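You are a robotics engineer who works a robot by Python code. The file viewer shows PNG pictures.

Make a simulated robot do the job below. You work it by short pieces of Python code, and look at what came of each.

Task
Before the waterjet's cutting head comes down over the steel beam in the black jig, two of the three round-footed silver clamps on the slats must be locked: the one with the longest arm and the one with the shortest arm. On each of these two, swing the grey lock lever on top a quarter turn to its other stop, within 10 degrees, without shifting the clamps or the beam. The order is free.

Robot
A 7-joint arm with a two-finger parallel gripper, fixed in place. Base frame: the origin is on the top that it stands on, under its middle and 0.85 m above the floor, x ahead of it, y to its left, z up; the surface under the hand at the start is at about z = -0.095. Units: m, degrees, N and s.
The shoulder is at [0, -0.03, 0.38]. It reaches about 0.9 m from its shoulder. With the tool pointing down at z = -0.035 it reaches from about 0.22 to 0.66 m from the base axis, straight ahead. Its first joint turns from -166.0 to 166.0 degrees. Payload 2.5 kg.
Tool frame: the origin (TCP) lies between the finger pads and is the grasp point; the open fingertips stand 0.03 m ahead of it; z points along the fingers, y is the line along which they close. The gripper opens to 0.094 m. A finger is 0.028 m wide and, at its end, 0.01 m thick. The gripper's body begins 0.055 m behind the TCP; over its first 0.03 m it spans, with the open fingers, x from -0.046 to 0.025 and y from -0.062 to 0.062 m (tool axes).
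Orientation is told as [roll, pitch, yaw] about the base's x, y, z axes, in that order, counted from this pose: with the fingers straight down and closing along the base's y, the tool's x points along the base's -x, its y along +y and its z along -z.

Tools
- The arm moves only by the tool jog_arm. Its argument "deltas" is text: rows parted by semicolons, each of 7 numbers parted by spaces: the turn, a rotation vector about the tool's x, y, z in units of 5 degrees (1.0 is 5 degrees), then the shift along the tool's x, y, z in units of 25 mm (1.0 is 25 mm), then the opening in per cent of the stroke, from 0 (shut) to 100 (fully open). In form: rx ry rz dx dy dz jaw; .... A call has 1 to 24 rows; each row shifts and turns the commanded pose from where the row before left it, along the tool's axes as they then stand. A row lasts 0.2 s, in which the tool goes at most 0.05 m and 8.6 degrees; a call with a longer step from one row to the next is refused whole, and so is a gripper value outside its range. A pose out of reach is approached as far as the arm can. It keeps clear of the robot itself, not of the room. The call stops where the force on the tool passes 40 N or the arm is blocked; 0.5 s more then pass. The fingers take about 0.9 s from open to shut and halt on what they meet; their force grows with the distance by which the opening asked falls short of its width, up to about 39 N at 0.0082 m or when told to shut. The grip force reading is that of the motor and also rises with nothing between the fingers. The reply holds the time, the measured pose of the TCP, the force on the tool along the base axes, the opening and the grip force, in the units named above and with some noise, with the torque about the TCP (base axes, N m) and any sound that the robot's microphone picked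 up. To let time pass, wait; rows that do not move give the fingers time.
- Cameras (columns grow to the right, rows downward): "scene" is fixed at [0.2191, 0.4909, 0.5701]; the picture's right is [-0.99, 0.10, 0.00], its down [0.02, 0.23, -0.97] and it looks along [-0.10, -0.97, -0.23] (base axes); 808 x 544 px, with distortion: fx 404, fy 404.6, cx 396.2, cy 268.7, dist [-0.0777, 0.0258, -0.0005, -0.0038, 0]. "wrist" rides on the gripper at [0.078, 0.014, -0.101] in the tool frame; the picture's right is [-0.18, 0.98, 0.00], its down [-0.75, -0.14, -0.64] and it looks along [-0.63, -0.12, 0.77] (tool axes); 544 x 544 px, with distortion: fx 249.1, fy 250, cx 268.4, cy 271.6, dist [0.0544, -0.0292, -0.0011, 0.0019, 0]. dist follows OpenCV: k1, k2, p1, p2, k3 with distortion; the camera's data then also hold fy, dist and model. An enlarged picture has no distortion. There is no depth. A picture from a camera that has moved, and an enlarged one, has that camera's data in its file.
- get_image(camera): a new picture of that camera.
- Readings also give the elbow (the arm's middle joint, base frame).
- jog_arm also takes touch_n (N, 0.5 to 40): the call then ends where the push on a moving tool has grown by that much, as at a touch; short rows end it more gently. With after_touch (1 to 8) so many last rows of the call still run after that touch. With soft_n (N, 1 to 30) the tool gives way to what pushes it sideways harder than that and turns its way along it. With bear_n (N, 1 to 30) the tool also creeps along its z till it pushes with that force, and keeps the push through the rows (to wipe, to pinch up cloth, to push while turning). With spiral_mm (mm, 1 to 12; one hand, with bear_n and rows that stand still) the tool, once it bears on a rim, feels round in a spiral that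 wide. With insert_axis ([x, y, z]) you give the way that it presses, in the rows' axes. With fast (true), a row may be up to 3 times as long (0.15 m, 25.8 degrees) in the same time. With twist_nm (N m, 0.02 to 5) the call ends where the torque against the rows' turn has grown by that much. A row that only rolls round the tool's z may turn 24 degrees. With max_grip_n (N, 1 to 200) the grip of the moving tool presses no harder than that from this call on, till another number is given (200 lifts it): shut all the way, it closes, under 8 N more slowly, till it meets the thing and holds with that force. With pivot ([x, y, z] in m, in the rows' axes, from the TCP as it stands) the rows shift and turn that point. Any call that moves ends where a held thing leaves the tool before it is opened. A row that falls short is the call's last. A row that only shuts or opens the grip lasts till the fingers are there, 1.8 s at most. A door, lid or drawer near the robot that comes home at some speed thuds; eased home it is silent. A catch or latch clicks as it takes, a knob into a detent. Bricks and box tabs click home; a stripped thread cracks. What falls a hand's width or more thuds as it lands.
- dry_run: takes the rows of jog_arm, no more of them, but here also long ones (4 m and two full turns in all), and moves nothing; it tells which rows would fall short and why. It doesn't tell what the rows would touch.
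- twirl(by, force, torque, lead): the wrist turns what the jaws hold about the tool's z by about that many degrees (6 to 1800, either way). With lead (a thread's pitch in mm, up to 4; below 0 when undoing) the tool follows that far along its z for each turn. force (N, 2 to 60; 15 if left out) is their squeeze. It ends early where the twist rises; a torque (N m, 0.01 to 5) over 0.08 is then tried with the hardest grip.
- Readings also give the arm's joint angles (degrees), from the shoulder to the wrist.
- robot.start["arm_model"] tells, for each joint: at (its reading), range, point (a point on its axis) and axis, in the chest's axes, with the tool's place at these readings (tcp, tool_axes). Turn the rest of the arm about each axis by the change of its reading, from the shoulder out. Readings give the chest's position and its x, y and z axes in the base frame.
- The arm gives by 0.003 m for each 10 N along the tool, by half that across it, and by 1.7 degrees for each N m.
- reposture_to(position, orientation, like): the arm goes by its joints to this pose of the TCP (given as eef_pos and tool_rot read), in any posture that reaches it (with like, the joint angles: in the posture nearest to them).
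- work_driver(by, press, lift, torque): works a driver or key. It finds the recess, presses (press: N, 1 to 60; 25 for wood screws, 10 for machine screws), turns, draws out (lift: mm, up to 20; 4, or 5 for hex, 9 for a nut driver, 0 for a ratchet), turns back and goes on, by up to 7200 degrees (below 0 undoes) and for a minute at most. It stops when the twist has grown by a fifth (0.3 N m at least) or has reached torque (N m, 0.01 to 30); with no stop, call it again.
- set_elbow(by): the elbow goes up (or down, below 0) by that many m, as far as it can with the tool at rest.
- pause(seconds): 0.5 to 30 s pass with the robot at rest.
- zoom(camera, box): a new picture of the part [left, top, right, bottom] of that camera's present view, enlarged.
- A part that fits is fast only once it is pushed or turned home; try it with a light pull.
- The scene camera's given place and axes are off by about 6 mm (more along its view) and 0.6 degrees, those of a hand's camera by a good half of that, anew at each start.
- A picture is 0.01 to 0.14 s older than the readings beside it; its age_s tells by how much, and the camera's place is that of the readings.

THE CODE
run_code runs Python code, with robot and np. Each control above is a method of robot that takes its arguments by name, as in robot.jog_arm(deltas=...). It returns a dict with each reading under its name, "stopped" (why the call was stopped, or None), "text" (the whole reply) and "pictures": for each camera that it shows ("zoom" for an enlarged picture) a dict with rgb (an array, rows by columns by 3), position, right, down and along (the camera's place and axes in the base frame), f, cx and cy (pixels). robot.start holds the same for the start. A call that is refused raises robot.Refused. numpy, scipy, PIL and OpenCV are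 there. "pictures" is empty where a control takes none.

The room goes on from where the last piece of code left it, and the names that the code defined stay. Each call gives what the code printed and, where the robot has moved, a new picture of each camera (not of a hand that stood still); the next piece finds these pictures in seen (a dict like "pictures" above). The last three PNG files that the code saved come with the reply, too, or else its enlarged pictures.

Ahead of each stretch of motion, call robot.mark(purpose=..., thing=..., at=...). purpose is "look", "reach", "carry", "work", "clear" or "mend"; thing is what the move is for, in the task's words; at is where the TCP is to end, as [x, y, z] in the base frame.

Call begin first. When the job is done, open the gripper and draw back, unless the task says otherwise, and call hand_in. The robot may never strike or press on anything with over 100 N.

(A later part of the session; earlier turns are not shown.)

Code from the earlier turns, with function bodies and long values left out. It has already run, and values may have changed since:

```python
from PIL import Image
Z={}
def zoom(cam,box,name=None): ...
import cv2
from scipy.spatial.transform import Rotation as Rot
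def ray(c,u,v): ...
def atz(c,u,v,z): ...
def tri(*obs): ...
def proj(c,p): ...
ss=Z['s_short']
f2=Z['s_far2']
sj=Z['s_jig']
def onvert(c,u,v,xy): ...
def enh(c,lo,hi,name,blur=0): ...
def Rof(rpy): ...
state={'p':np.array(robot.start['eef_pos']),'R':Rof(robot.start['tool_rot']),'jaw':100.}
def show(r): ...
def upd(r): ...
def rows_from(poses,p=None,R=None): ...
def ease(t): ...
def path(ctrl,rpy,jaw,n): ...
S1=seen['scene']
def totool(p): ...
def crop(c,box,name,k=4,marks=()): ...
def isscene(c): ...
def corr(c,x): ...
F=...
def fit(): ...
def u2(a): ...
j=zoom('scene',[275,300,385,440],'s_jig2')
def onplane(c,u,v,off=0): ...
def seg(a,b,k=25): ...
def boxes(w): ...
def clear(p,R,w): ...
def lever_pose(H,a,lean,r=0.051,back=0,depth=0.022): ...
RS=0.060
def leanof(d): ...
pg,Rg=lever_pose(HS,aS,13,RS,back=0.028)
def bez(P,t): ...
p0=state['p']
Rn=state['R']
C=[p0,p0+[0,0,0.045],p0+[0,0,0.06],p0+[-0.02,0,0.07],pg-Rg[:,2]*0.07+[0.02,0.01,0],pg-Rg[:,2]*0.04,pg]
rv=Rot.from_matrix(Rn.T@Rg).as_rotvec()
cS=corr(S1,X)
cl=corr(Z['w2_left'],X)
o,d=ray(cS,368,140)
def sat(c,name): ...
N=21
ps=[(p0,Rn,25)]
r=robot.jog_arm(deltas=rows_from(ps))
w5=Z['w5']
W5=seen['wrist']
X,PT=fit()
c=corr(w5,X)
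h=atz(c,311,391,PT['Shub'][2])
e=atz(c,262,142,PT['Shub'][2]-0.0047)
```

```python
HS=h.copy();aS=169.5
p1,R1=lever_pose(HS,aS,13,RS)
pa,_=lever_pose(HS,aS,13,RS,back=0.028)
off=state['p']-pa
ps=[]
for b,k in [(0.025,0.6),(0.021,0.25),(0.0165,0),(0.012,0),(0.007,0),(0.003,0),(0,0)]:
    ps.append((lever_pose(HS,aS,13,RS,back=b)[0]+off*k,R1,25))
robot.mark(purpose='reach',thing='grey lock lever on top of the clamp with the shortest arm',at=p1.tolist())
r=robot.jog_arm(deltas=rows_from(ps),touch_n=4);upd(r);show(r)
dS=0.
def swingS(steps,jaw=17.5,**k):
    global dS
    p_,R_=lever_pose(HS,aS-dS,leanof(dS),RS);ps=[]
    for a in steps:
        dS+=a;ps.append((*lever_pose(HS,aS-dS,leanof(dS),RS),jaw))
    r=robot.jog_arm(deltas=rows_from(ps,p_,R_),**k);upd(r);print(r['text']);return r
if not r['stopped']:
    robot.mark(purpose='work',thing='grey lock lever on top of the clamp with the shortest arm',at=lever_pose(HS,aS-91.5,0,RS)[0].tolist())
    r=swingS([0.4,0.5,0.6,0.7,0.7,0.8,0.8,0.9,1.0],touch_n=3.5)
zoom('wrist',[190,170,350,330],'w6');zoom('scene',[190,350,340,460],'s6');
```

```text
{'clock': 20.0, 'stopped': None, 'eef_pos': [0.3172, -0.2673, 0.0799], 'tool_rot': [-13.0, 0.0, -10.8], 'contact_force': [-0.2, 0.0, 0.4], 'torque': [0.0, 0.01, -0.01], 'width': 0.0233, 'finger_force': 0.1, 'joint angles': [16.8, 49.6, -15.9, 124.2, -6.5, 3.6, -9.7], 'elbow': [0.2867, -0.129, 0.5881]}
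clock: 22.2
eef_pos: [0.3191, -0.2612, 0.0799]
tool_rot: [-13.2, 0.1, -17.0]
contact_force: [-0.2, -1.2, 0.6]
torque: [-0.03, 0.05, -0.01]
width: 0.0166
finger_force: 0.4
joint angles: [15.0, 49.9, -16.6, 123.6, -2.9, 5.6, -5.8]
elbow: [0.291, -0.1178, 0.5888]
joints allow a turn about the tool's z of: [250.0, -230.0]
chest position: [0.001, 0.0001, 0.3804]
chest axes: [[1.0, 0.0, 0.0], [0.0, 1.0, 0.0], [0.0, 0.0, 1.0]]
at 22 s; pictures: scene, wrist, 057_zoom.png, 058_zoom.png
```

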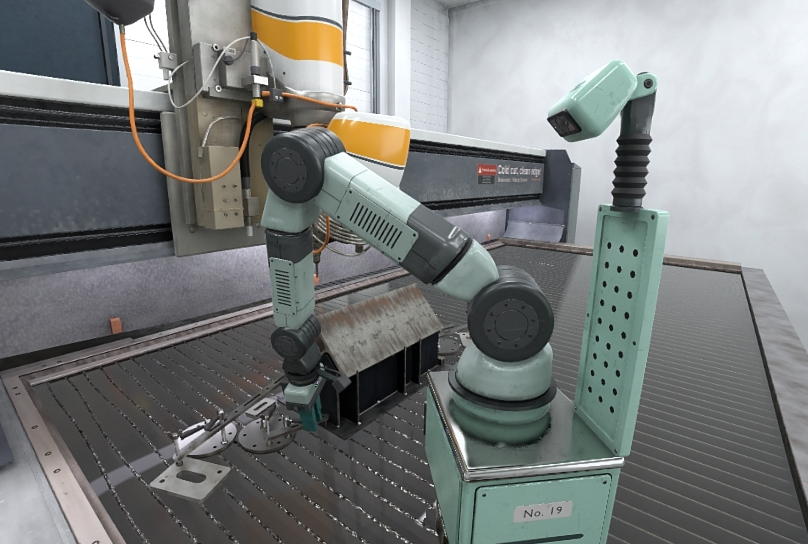

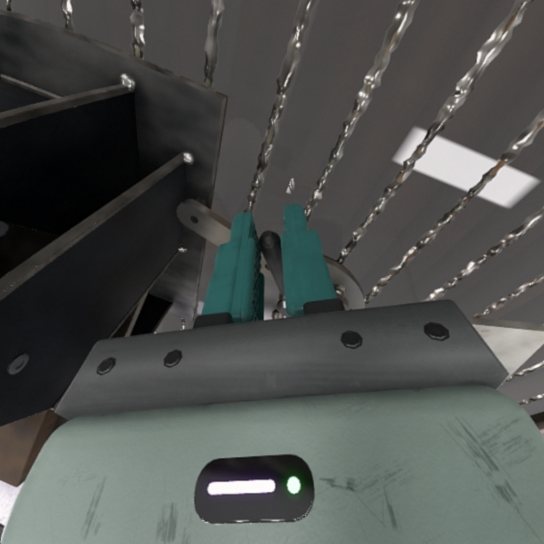

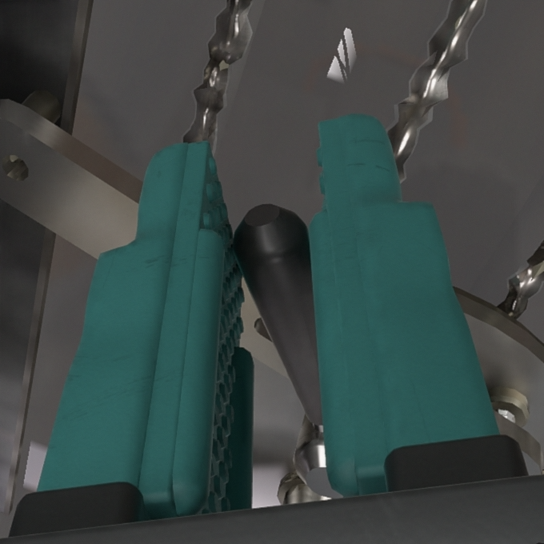

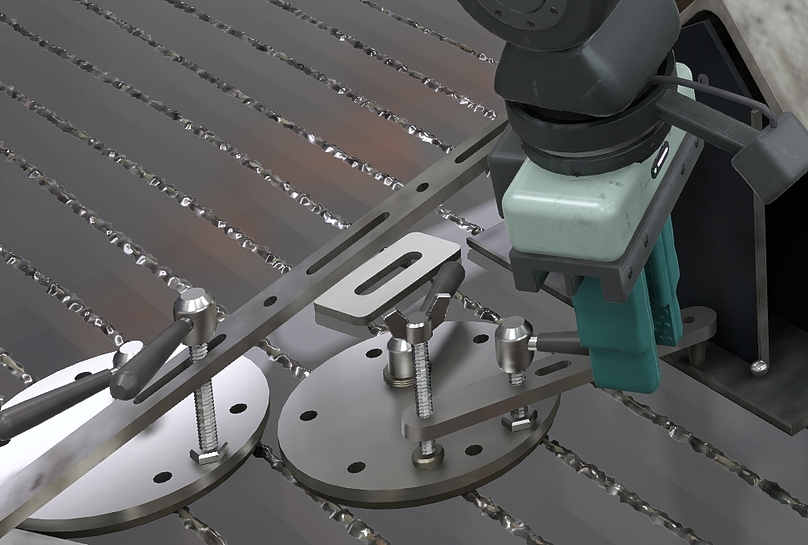

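```python
st=[2,4]+[5.3]*13+[3.8,2.2,1.3,0.9,0.8,0.7,0.6,0.6,0.6]
print(sum(st)+dS)
d_=dS;p_,R_=lever_pose(HS,aS-dS,leanof(dS),RS);ps=[]
for a in st:
    d_+=a;ps.append((*lever_pose(HS,aS-d_,leanof(d_),RS),17.5))
t_=robot.dry_run(deltas=rows_from(ps,p_,R_))['text'];print(t_)
if 'every row is in reach' in t_:
    r=swingS(st,touch_n=3.5)
    zoom('wrist',[190,170,350,330],'w7');zoom('scene',[190,350,340,460],'s7');
```

```text
92.80000000000001
every row is in reach
clock: 27.8
eef_pos: [0.3856, -0.2247, 0.0795]
tool_rot: [-0.6, 0.0, -102.7]
contact_force: [-1.4, 0.2, 0.1]
torque: [0.02, -0.01, 0.02]
width: 0.0166
finger_force: 0.5
joint angles: [13.5, 51.8, -16.4, 113.1, 37.8, 21.0, 42.9]
elbow: [0.3008, -0.1116, 0.577]
joints allow a turn about the tool's z of: [160.0, -310.0]
chest position: [0.001, 0.0001, 0.3804]
chest axes: [[1.0, 0.0, 0.0], [0.0, 1.0, 0.0], [0.0, 0.0, 1.0]]
stopped in row 24: the force on the tool changed by as much as was asked; the commanded pose now lies on the row's line, as far along as the tool got
at 28 s; pictures: scene, wrist, 062_zoom.png, 063_zoom.png
```

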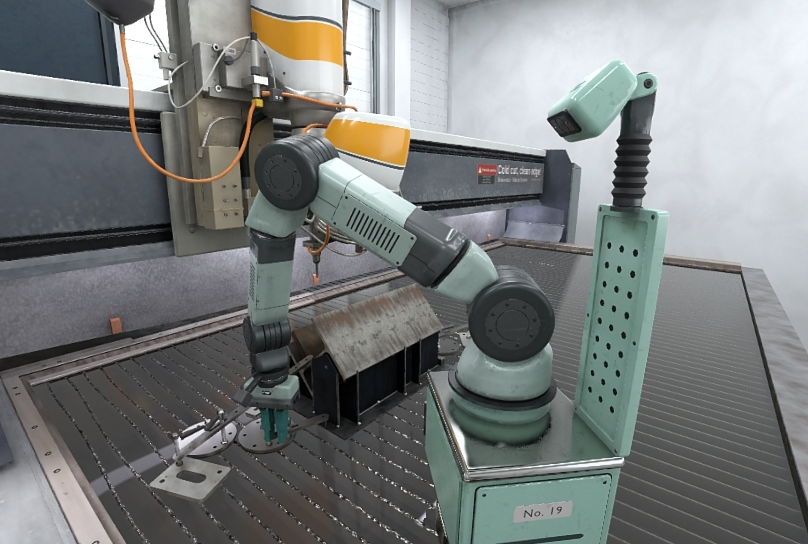

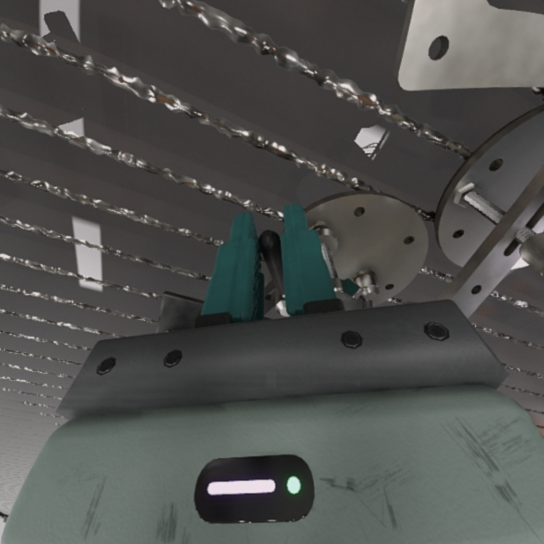

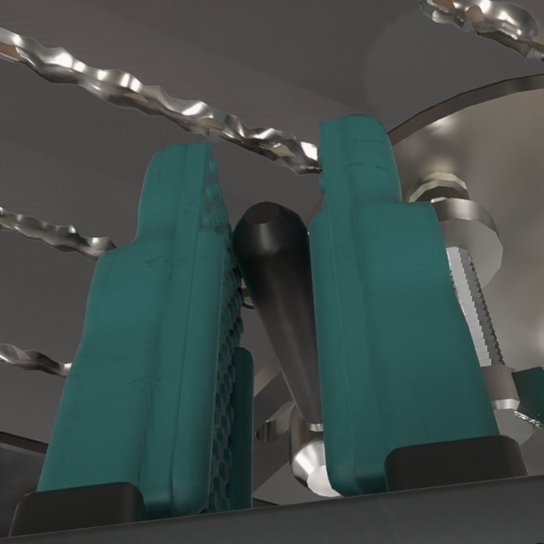

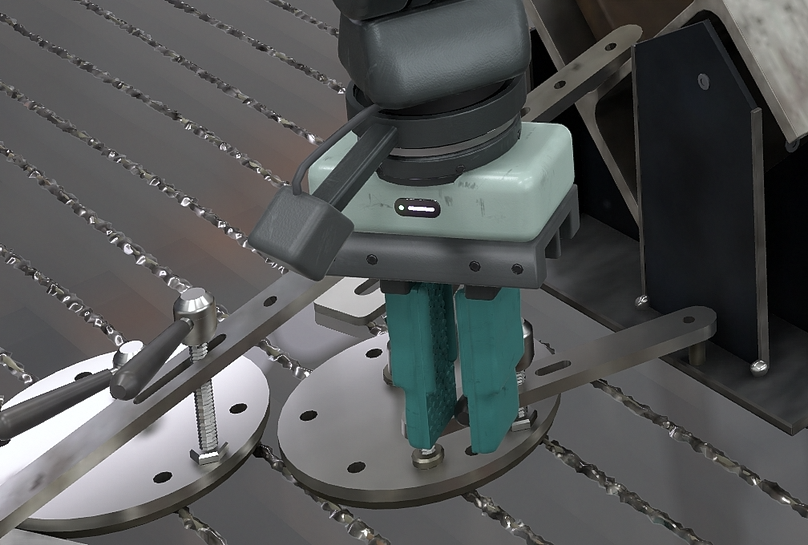

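```python
p0=state['p'].copy();Rn=state['R'].copy()
goal=np.array([0.405,-0.14,0.235])
C=[p0,p0+[0.001,0.004,0.06],p0+[0.002,0.01,0.12],goal]
ps=[(p0,Rn,23)];N=12
for i in range(1,N+1):
    p=bez(C,ease(i/N));ps.append((p,Rn,23 if p[2]<0.16 else 100))
for p,R,jw in ps: print(p,jw,clear(p,R,jw*0.00094)['wing'])
robot.mark(purpose='clear',thing='grey lock lever on top of the clamp with the shortest arm',at=goal.tolist())
r=robot.jog_arm(deltas=rows_from(ps));upd(r);show(r)
zoom('scene',[130,330,370,520],'s8');zoom('scene',[190,350,340,460],'s8b');zoom('wrist',[200,190,400,390],'w8');
```

```text
[ 0.3856 -0.2247  0.0795] 23 (6, 'fing')
[ 0.3857 -0.2245  0.0826] 23 (6, 'fing')
[ 0.3858 -0.2238  0.0916] 23 (7, 'fing')
[ 0.3861 -0.2226  0.1058] 23 (13, 'tip')
[ 0.3866 -0.2203  0.1241] 23 (19, 'tip')
[ 0.3875 -0.216   0.145 ] 23 (34, 'tip')
[ 0.3891 -0.2089  0.1664] 100 (50, 'tip')
[ 0.3916 -0.1981  0.1867] 100 (73, 'tip')
[ 0.3948 -0.1842  0.2042] 100 (95, 'tip')
[ 0.3984 -0.1686  0.2179] 100 (115, 'tip')
[ 0.4017 -0.1541  0.2275] 100 (132, 'tip')
[ 0.4041 -0.1438  0.2332] 100 (143, 'tip')
[ 0.405 -0.14   0.235] 100 (146, 'tip')
{'clock': 31.1, 'stopped': None, 'eef_pos': [0.4043, -0.1397, 0.2355], 'tool_rot': [0.1, -0.1, -102.7], 'contact_force': [-1.6, 0.2, 1.3], 'torque': [-0.02, -0.02, 0.0], 'width': 0.094, 'finger_force': 0.1, 'joint angles': [-10.3, 31.5, -31.6, 117.5, 26.4, 37.9, 64.0], 'elbow': [0.2192, -0.0093, 0.6729]}
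at 31 s; pictures: scene, wrist, 066_zoom.png, 067_zoom.png, 068_zoom.png
```

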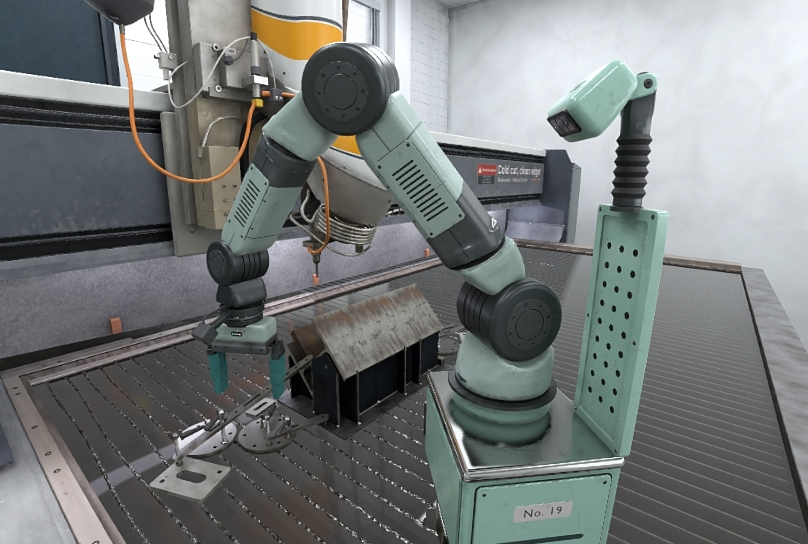

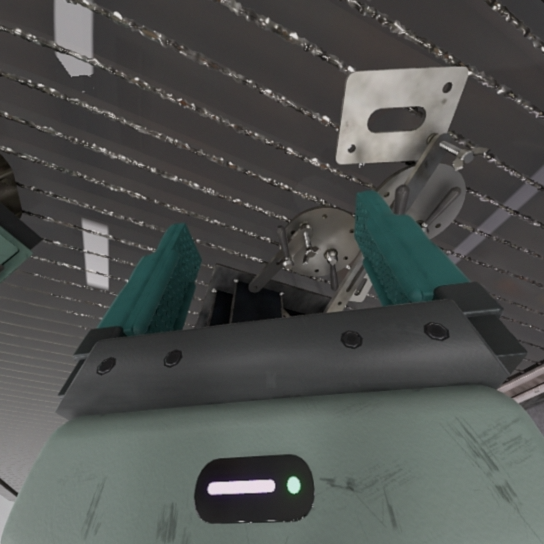

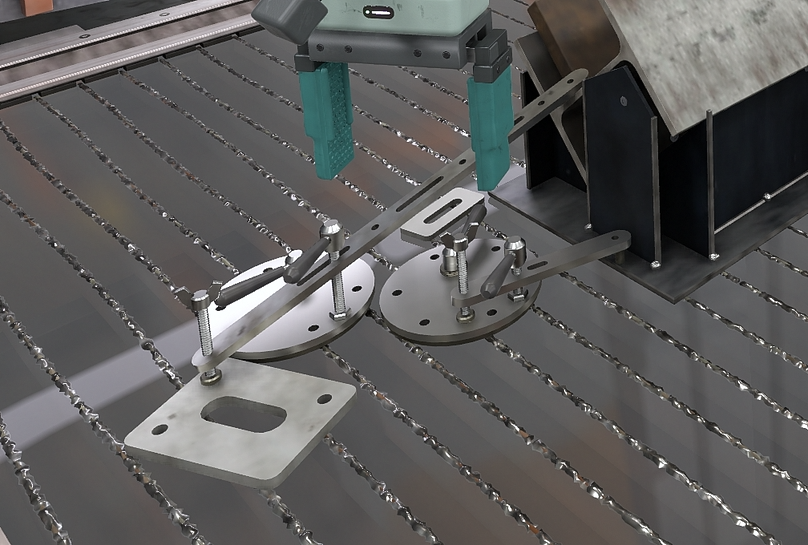

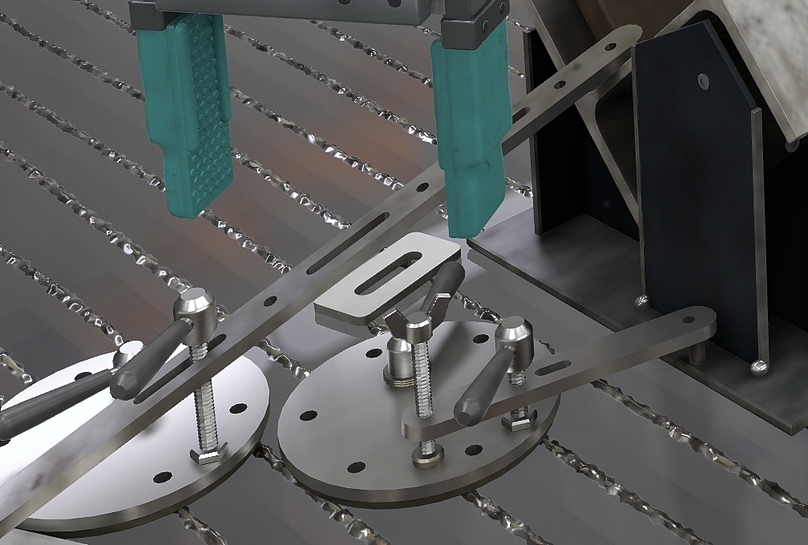

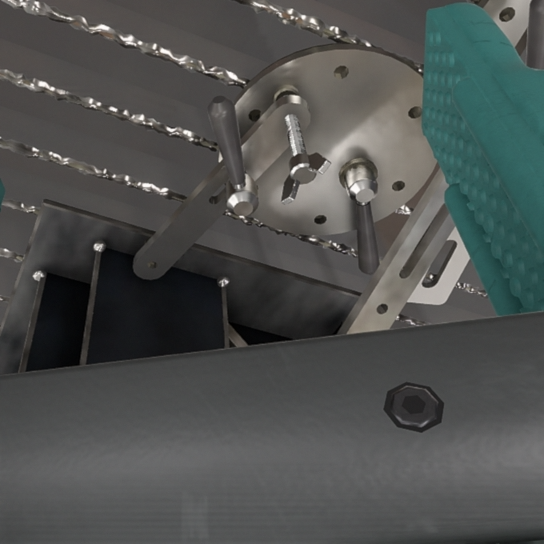

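```python
c=corr(Z['s8b'],X)
for nme,hub,uv,a0 in [('long',PT['Lhub'],(120,391),170.0),('short',PT['Shub'],(466,418),169.5)]:
    e=atz(c,*uv,hub[2]-0.005);a=np.degrees(np.arctan2(*(e-hub)[1::-1]));print(nme,a,a0-a,np.linalg.norm((e-hub)[:2]))
d=np.abs(cv2.GaussianBlur(Z['s8']['rgb'].astype(np.float32),(0,0),1)-cv2.GaussianBlur(Z['s0']['rgb'].astype(np.float32),(0,0),1))
Image.fromarray(np.clip(d*4,0,255).astype(np.uint8)).save('diff.png')
c=corr(f2,X);p3=atz(c,276,322,0.013);a3=onvert(c,276,235,p3[:2]);w3=atz(c,503,153,a3[2]);print('third post',p3,a3,'wing',w3,np.linalg.norm(w3-a3),'jig far corner',atz(corr(sj,X),608,297,0.005))
```

```text
long 80.89573276995314 89.10426723004686 0.062017883594733376
short 80.91711982041149 88.58288017958851 0.06225958450726921
third post [-0.0552 -0.7258  0.013 ] [-0.054  -0.726   0.0534] wing [-0.1796 -0.813   0.0534] 0.15271157417405468 jig far corner [-0.0725 -0.6043  0.005 ]
at 31 s; pictures: diff.png
```

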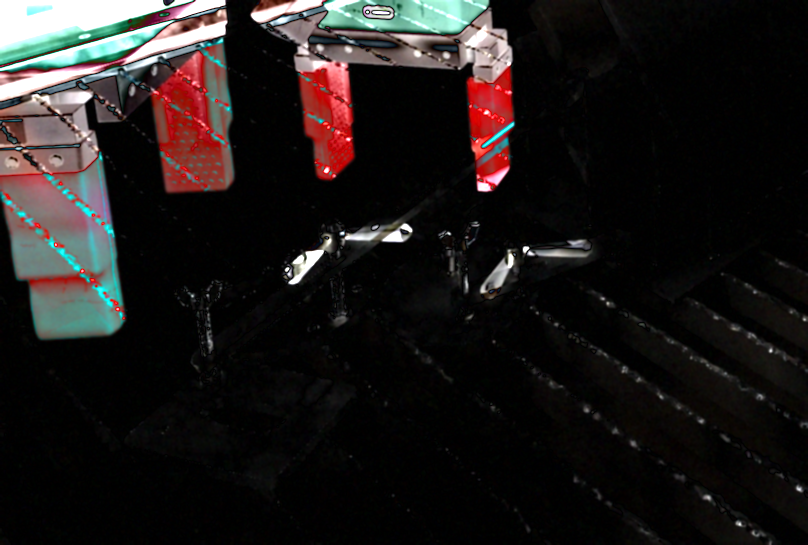

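Request:
hand_in()

```text
Handed in.
```

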